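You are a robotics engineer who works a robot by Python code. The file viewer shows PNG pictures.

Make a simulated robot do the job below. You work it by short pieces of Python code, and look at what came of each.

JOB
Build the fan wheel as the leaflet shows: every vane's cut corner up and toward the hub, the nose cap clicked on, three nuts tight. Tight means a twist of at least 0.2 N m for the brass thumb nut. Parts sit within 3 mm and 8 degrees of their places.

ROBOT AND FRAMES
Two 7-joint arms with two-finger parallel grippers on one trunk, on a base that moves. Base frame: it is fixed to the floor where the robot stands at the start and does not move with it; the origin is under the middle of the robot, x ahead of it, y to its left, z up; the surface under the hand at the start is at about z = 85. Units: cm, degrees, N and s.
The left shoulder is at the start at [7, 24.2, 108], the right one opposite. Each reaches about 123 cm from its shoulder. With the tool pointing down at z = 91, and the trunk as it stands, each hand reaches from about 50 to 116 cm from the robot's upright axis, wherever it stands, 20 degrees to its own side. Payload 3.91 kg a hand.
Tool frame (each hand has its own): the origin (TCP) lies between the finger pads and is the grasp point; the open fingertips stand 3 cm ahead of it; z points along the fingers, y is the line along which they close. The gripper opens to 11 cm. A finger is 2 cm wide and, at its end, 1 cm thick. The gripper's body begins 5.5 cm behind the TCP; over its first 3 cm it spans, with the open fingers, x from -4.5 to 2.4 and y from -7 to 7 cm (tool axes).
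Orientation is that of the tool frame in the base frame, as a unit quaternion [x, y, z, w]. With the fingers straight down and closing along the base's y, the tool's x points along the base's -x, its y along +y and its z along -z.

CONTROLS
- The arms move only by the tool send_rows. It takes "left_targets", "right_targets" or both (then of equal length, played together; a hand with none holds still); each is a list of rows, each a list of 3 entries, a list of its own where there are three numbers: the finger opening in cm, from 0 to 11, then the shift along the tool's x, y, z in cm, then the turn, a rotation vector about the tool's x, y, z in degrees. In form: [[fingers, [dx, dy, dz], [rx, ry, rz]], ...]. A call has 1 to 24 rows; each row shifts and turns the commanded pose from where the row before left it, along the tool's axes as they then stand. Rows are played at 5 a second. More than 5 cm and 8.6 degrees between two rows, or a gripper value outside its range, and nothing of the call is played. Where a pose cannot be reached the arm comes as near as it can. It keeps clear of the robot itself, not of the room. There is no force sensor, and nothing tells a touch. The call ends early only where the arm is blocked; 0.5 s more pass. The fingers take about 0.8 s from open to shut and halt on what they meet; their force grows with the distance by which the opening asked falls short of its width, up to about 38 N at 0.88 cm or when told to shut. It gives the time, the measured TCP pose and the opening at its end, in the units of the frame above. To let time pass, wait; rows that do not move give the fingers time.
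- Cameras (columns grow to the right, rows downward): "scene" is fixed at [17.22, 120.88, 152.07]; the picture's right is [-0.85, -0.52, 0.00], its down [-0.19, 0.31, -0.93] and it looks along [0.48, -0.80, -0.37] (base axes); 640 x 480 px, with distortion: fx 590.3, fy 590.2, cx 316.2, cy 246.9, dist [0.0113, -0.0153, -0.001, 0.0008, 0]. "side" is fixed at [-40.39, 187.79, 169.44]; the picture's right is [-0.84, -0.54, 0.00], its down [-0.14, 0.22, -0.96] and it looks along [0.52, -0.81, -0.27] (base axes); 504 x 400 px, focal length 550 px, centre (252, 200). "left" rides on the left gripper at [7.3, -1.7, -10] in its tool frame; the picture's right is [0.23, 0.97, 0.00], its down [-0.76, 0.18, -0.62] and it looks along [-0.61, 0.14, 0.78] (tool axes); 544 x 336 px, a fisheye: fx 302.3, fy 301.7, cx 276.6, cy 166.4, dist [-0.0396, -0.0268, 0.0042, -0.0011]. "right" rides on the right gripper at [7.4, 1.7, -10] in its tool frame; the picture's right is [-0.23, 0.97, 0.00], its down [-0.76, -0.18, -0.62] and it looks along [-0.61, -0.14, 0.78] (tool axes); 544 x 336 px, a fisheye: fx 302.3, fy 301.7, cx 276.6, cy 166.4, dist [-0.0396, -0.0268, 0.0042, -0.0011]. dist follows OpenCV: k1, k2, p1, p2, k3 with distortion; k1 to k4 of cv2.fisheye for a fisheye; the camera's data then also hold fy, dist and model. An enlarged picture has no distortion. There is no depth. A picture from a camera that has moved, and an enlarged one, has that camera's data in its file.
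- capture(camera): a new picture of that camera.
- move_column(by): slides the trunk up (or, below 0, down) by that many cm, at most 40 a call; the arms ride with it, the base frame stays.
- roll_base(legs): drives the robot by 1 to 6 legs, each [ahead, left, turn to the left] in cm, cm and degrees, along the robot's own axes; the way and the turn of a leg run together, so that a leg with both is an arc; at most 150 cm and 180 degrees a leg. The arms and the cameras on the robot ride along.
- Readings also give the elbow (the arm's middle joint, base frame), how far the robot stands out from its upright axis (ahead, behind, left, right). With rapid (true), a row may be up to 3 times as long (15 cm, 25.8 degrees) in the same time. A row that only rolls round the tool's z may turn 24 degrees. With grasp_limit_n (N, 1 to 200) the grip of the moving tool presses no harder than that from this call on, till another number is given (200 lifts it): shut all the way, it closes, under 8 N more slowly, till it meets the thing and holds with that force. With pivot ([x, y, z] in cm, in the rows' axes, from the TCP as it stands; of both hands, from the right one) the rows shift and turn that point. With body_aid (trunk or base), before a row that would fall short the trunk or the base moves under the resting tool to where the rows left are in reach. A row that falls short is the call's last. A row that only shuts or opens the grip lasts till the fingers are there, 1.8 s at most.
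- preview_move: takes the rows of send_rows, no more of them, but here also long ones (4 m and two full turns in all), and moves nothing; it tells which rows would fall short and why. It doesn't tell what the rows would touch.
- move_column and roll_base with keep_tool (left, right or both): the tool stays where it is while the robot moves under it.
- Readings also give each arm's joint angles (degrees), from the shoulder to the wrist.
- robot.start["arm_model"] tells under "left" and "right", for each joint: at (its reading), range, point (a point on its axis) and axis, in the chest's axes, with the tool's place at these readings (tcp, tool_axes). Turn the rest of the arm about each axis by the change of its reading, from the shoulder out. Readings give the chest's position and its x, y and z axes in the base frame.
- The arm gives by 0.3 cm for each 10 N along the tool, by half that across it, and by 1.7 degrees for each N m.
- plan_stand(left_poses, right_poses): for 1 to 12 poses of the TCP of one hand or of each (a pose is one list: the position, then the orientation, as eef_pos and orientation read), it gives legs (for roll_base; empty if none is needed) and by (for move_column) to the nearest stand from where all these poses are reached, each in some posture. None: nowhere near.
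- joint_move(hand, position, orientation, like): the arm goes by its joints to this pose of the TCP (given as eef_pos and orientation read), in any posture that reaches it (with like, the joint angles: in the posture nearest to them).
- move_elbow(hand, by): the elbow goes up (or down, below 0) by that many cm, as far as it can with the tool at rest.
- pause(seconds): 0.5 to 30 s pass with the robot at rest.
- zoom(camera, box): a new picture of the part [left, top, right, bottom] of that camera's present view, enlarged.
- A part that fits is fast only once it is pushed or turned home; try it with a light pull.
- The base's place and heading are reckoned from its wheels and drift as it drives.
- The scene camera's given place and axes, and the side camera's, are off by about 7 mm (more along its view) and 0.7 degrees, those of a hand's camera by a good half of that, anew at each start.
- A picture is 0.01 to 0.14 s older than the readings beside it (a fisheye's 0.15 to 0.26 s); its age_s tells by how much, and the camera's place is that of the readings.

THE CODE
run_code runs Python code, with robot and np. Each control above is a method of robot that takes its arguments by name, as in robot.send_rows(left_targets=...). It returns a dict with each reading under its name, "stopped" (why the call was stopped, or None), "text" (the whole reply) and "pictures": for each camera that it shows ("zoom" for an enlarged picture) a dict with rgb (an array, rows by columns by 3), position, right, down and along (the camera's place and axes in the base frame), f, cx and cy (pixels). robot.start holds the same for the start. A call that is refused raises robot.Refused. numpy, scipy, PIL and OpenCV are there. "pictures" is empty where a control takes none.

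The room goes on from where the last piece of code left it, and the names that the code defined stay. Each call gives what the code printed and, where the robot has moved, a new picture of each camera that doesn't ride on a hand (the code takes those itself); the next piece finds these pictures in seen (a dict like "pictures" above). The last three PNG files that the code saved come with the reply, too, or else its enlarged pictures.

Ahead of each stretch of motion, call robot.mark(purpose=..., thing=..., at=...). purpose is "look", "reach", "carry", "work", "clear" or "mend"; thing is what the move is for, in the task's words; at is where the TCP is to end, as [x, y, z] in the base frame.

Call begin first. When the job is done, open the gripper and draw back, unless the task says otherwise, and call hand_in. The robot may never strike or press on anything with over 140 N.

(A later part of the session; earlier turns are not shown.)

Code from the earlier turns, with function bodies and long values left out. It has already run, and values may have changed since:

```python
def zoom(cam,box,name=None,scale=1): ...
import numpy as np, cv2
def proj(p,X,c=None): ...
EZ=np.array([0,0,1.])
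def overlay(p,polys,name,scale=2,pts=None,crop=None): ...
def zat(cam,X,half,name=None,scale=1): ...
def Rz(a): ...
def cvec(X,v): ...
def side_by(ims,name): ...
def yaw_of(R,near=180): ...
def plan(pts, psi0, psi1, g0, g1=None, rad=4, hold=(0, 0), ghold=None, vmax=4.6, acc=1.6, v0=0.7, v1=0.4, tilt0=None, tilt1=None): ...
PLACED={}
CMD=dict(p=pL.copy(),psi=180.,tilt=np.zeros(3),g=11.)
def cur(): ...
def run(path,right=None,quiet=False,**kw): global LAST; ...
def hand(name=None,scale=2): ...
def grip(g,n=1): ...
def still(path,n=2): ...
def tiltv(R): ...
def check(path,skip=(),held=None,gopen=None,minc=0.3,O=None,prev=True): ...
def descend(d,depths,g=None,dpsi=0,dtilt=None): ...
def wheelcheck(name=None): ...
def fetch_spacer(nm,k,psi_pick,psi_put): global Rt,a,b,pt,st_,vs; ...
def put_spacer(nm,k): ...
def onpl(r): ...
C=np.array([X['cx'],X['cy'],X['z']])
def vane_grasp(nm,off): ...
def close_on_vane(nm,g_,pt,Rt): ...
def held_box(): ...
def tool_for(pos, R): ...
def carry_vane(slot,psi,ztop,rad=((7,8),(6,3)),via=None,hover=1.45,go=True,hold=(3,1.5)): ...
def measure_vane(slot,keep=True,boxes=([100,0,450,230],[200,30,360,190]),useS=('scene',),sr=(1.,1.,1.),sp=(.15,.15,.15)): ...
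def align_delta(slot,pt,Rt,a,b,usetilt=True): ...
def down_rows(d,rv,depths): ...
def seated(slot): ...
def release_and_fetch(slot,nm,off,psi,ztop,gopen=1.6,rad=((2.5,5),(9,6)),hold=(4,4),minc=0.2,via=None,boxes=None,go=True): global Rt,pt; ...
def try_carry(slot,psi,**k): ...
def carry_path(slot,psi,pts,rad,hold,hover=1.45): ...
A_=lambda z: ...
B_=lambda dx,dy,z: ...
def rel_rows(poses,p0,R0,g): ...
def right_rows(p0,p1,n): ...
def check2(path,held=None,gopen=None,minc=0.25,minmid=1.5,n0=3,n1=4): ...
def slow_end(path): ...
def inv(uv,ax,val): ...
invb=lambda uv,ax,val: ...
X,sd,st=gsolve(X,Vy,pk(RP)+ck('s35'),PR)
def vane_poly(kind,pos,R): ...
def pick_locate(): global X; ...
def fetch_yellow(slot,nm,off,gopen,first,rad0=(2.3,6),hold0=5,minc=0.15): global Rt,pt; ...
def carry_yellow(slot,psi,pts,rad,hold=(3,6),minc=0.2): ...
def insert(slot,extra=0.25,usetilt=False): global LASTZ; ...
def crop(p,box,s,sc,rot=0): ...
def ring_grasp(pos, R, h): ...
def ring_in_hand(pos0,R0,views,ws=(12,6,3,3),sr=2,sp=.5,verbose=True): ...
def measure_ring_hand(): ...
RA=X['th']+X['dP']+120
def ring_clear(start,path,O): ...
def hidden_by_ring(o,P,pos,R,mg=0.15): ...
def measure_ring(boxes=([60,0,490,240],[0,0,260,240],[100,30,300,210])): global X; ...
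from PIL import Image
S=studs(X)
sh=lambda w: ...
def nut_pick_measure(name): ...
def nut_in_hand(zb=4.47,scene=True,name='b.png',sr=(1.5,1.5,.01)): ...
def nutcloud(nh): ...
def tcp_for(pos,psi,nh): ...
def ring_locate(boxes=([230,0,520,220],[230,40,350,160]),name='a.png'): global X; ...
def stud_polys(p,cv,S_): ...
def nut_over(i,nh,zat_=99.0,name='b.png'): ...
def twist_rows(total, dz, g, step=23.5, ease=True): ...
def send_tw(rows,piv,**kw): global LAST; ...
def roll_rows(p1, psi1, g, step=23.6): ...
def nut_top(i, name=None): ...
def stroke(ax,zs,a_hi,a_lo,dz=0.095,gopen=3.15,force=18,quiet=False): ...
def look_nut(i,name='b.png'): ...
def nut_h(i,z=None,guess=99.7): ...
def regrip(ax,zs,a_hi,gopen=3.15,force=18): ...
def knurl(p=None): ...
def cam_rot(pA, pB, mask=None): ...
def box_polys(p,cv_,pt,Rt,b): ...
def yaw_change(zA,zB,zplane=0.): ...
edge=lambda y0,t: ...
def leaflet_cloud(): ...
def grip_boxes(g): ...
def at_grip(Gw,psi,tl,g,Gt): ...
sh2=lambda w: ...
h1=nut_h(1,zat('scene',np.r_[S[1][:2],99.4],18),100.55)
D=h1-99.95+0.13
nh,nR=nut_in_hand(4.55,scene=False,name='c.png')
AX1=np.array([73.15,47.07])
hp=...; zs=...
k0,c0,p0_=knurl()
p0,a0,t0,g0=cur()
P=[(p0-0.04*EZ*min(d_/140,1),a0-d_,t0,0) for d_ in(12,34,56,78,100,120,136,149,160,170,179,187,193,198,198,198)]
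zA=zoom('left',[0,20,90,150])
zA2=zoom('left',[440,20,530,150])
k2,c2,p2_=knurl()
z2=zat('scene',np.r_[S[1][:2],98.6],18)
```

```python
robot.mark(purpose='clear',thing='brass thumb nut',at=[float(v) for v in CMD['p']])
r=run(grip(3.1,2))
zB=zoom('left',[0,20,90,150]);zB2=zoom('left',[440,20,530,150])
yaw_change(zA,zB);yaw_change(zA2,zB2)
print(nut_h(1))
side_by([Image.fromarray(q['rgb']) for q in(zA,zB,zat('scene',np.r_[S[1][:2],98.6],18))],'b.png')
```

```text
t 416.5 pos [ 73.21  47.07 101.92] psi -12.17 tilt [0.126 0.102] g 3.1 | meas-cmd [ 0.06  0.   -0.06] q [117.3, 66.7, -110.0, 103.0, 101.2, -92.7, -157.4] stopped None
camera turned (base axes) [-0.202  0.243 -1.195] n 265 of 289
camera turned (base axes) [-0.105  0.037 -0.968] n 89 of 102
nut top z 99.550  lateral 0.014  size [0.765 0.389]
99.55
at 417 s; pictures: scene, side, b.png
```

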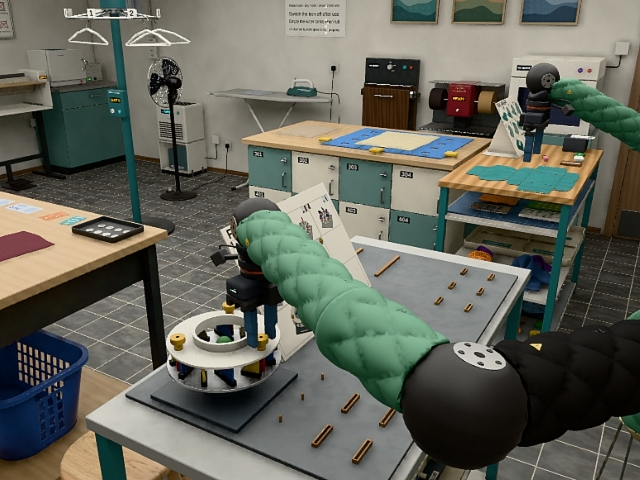

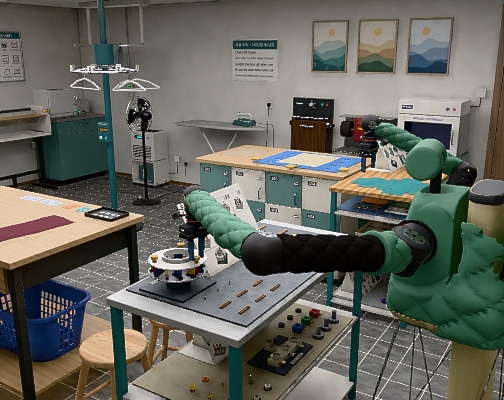

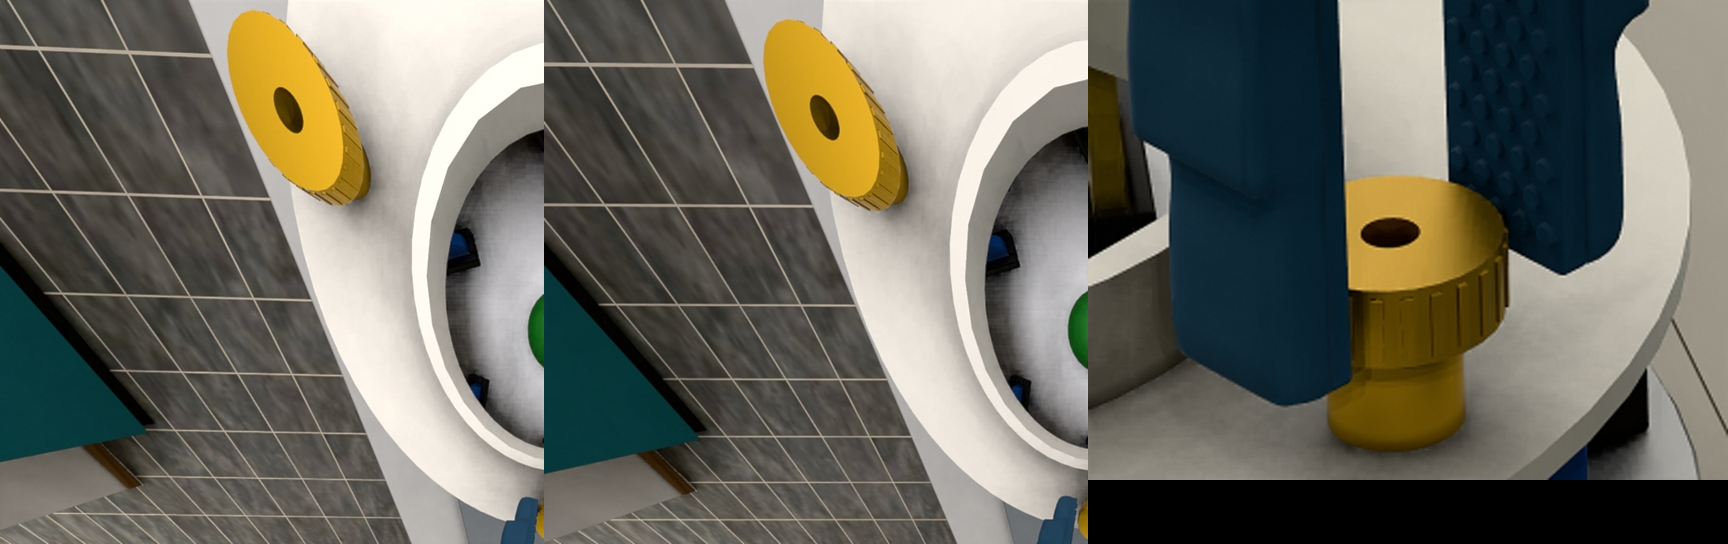

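```python
PLACED['nut3']=(np.r_[S[1][:2],97.16],0)
p0,a0,t0,g0=cur();OFF=np.array([0.12,0.08,-0.1])
tgt=np.array([58.,36.,119.])
path=plan([p0,p0+7*EZ,tgt],a0,20,g0,11,rad=[(4.5,8)],hold=(2,0),ghold=(2,0))
for w in path: print(np.round(w[0],2),round(w[1],1),round(w[3],2))
check2(path,minc=0.05,n0=2,n1=1)
robot.mark(purpose='clear',thing='fan wheel',at=[float(v) for v in tgt])
r=run(still(path,2))
zoom('scene',[155,280,295,400],'a.png',2)
zat('side',np.array([81.8,47.4,95.5]),40,'b.png',2.4)
hand('c.png')
for i in range(3): nut_h(i)
```

```text
[ 73.15  47.07 103.29] -12.0 3.1
[ 73.02  46.97 105.76] -10.4 3.22
[ 72.06  46.27 108.27] -7.4 3.79
[ 70.15  44.88 110.63] -2.9 4.96
[ 67.37  42.85 112.8 ] 3.1 6.78
[ 64.38  40.66 114.78] 9.5 8.71
[ 61.78  38.76 116.5 ] 14.5 10.09
[ 59.85  37.36 117.77] 17.6 10.76
[ 58.59  36.43 118.61] 19.3 10.97
[ 58.  36. 119.] 20.0 11.0
10 rows; clearance [('put_nut3', (0.22, 'tip-', 0)), ('stud1', (1.35, 'tip-', 0)), ('put_ring', (1.63, 'tip-', 0))]
   mid []
t 419.3 pos [ 58.09  36.05 119.01] psi 19.92 tilt [0.339 0.059] g 10.75 | meas-cmd [0.09 0.05 0.01] q [132.1, 66.5, -103.1, 118.1, 116.6, -104.7, -107.0] stopped None
nut top z 99.545  lateral 0.013  size [0.778 0.389]
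nut top z 99.550  lateral 0.014  size [0.765 0.389]
nut top z 99.560  lateral 0.012  size [0.748 0.339]
at 419 s; pictures: scene, side, a.png, b.png, c.png
```

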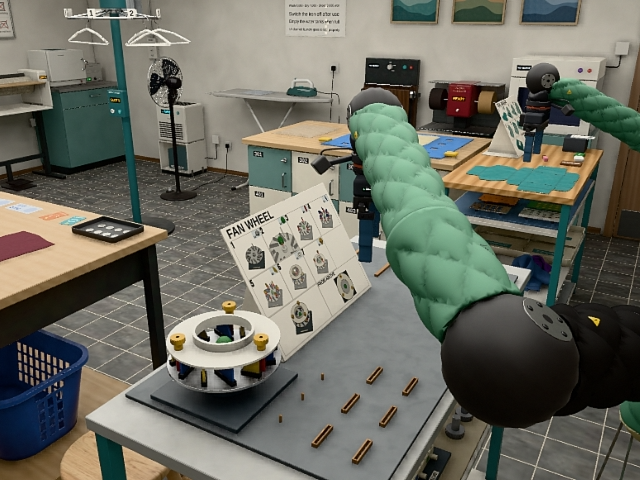

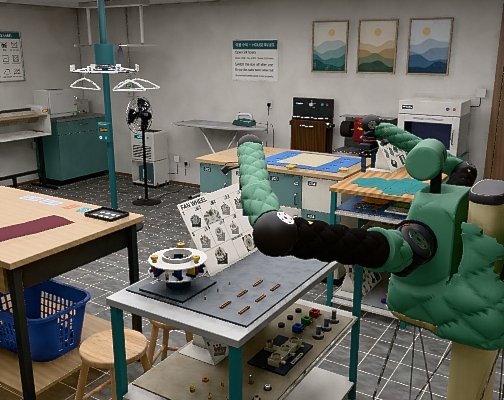

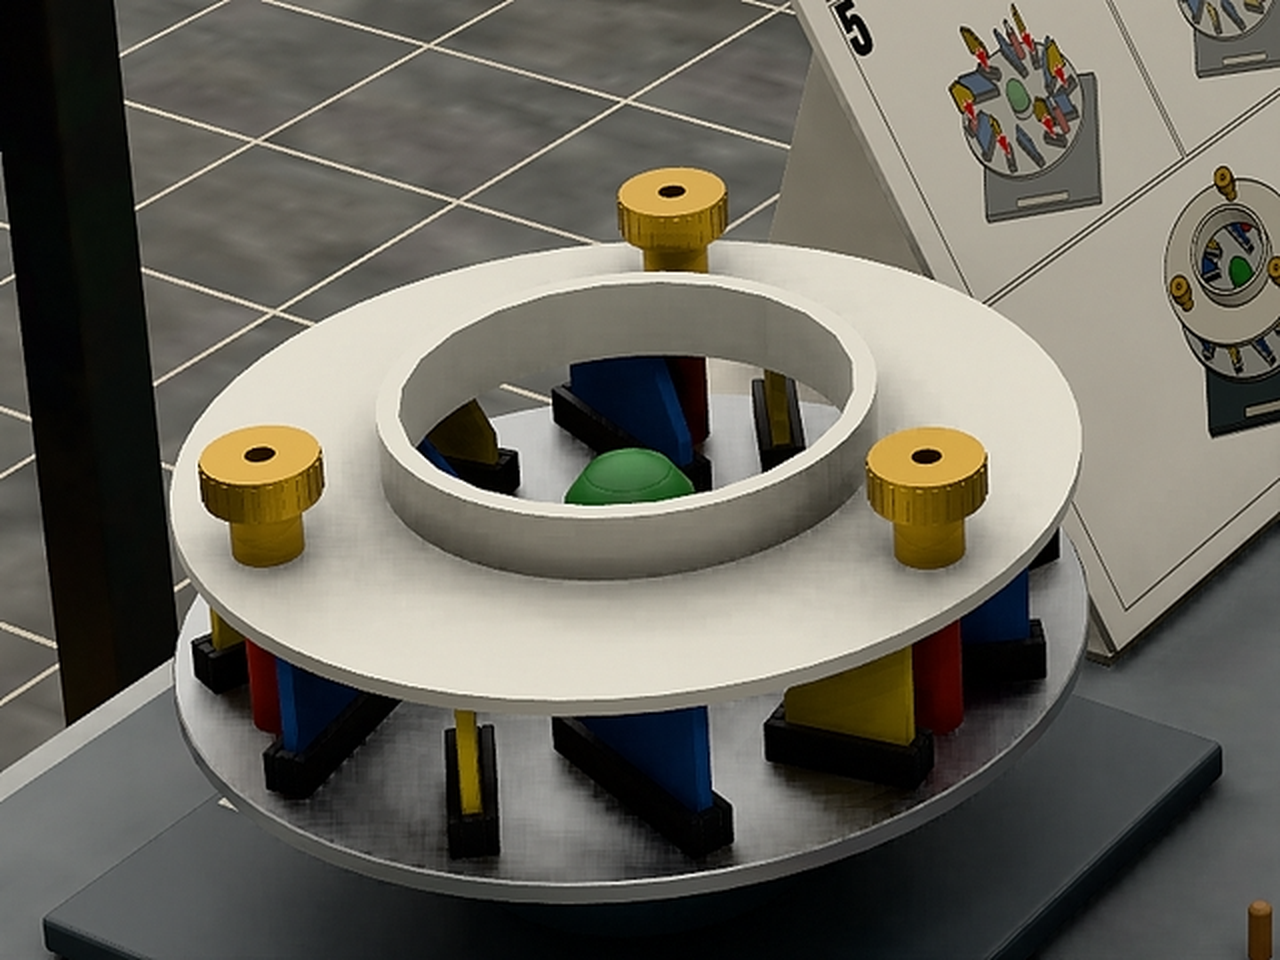

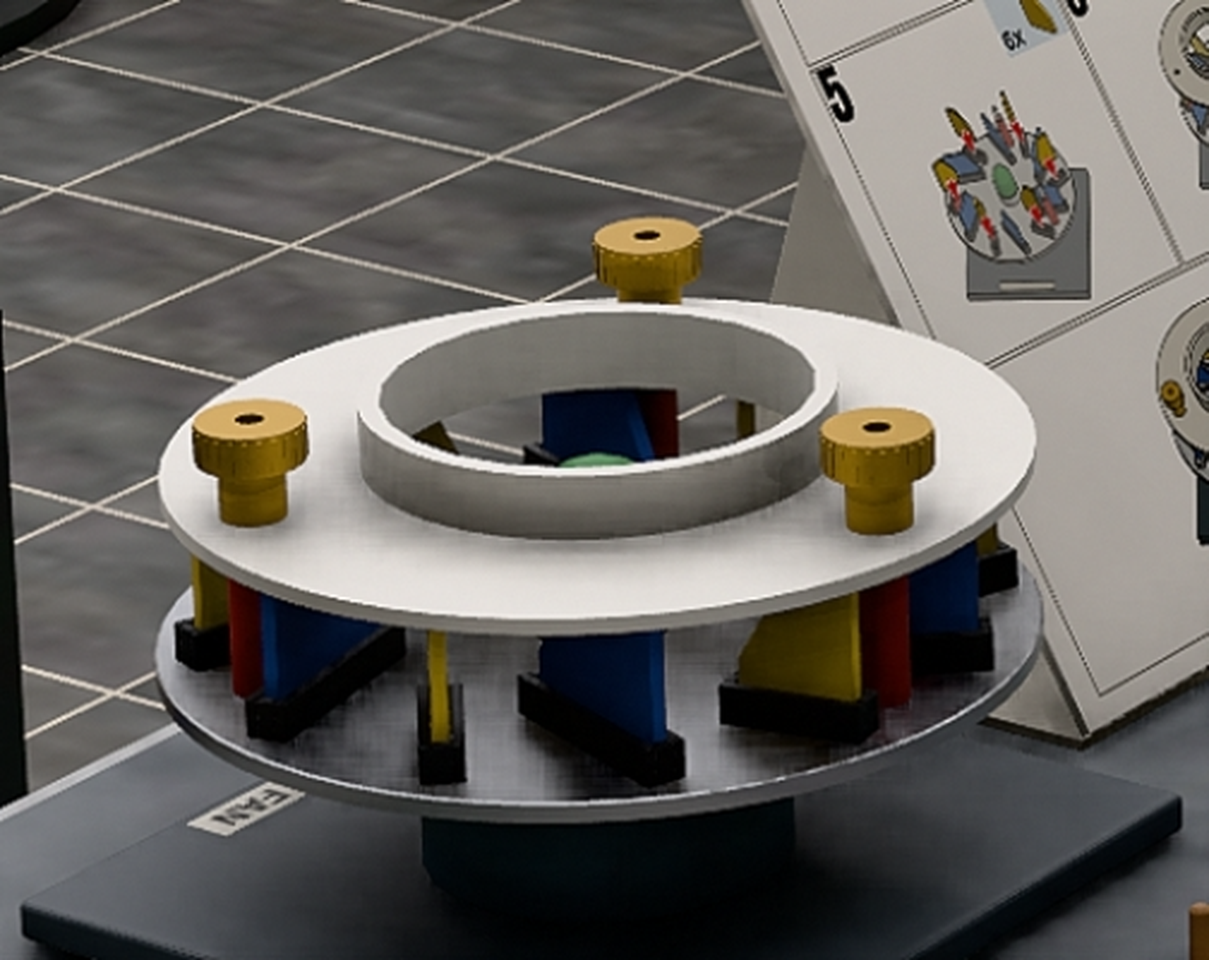

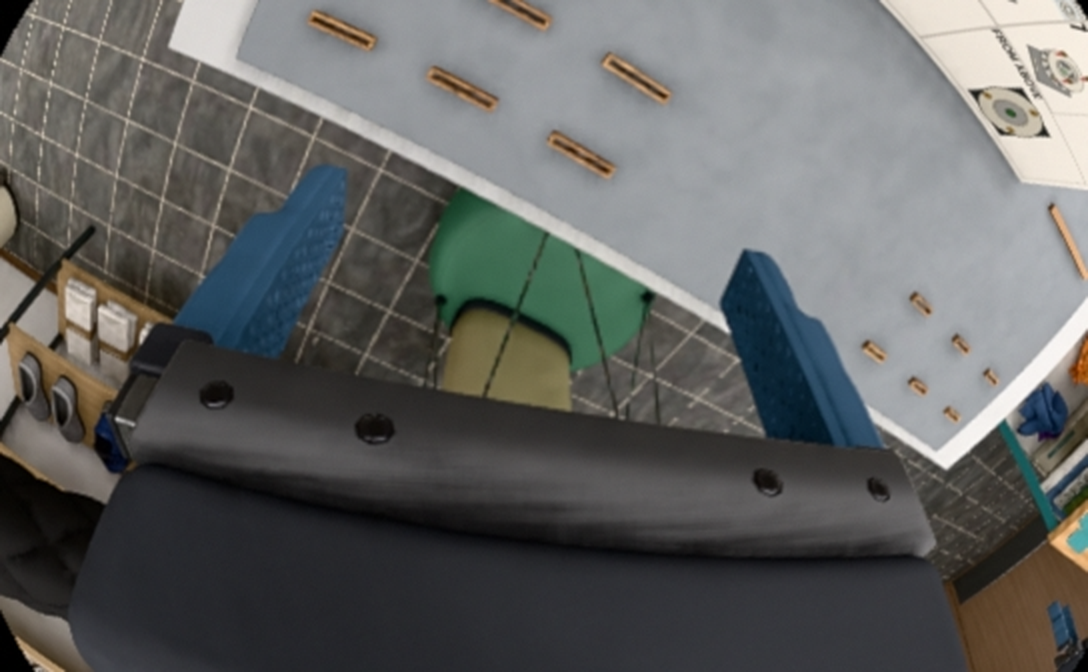

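```python
vS=dict(p=zoom('scene',[155,280,295,400]),cam='scene');vD=dict(p=zat('side',np.array([81.8,47.4,95.5]),40),cam='side')
rb,rRb,ims2=ring_in_hand(PLACED['ring'][0],Rz(180.75),[vS,vD],ws=(8,4,3),sp=np.array([.3,.3,.1]),sr=np.array([1,1,1]))
print('ring - wheel centre',rb-C,'yaw off',yaw_of(rRb,RA)-RA,'tilt',tiltv(rRb))
z=zat('scene',np.array([85,40,101]),70)
side_by([ims2[0],overlay(z,[proj(z,[edge(34.4,t) for t in(90,100,107,112)],cvec(X,dict(p=z,cam='scene')))],None,1.4)],'a.png')
```

```text
ring [81.801 47.205 97.177] x [ 0.073 -0.174  0.017 -0.092 -0.057  0.495] sd [0.021 0.024 0.016 0.035 0.036 0.32 ] [(155, 1, 0.09), (154, 0, 0.09)]
ring - wheel centre [-0.011 -0.152  4.427] yaw off 0.09835178678599732 tilt [-0.092 -0.057]
at 419 s; pictures: a.png
```

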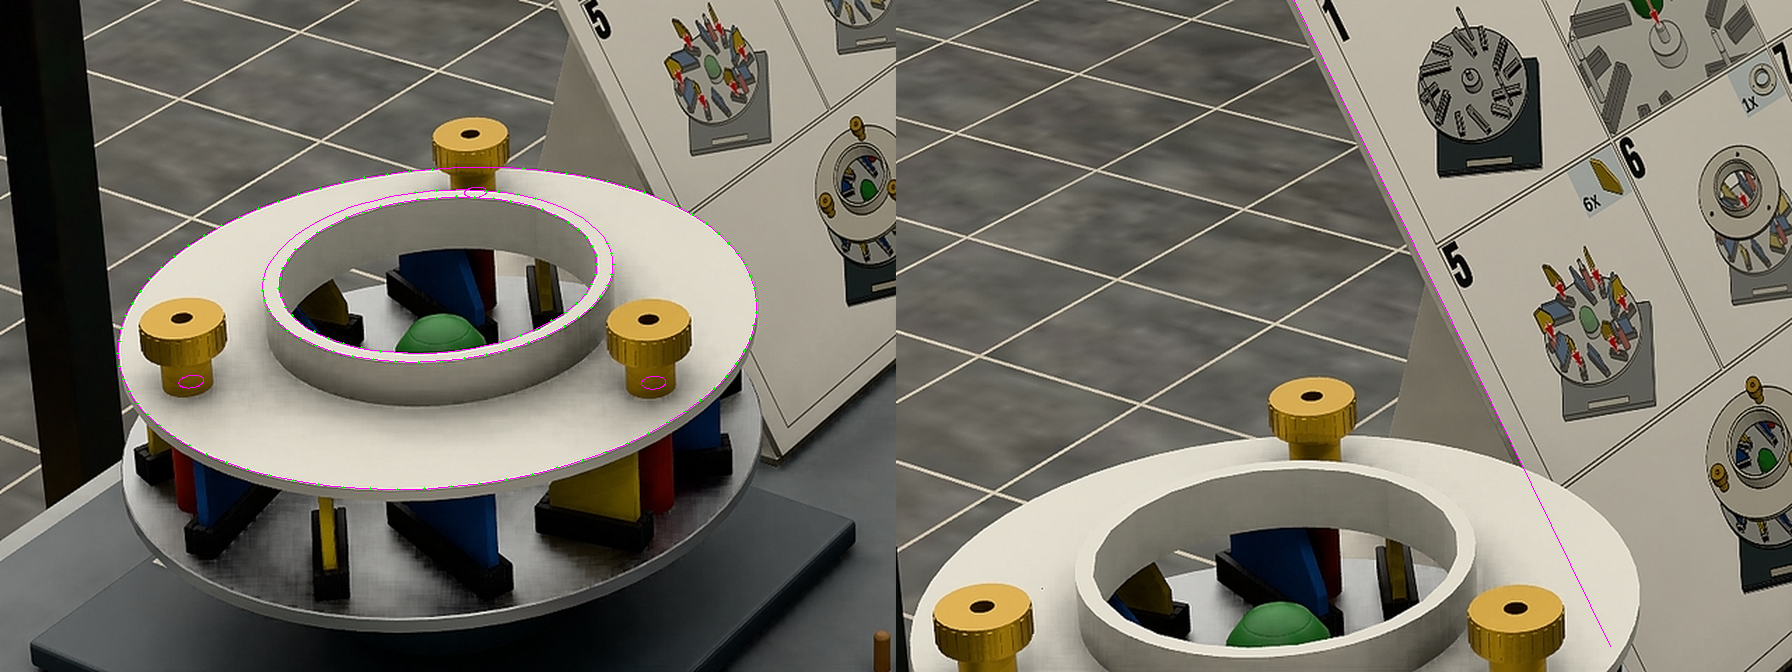

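Request:
hand_in()

```text
Handed in.
```

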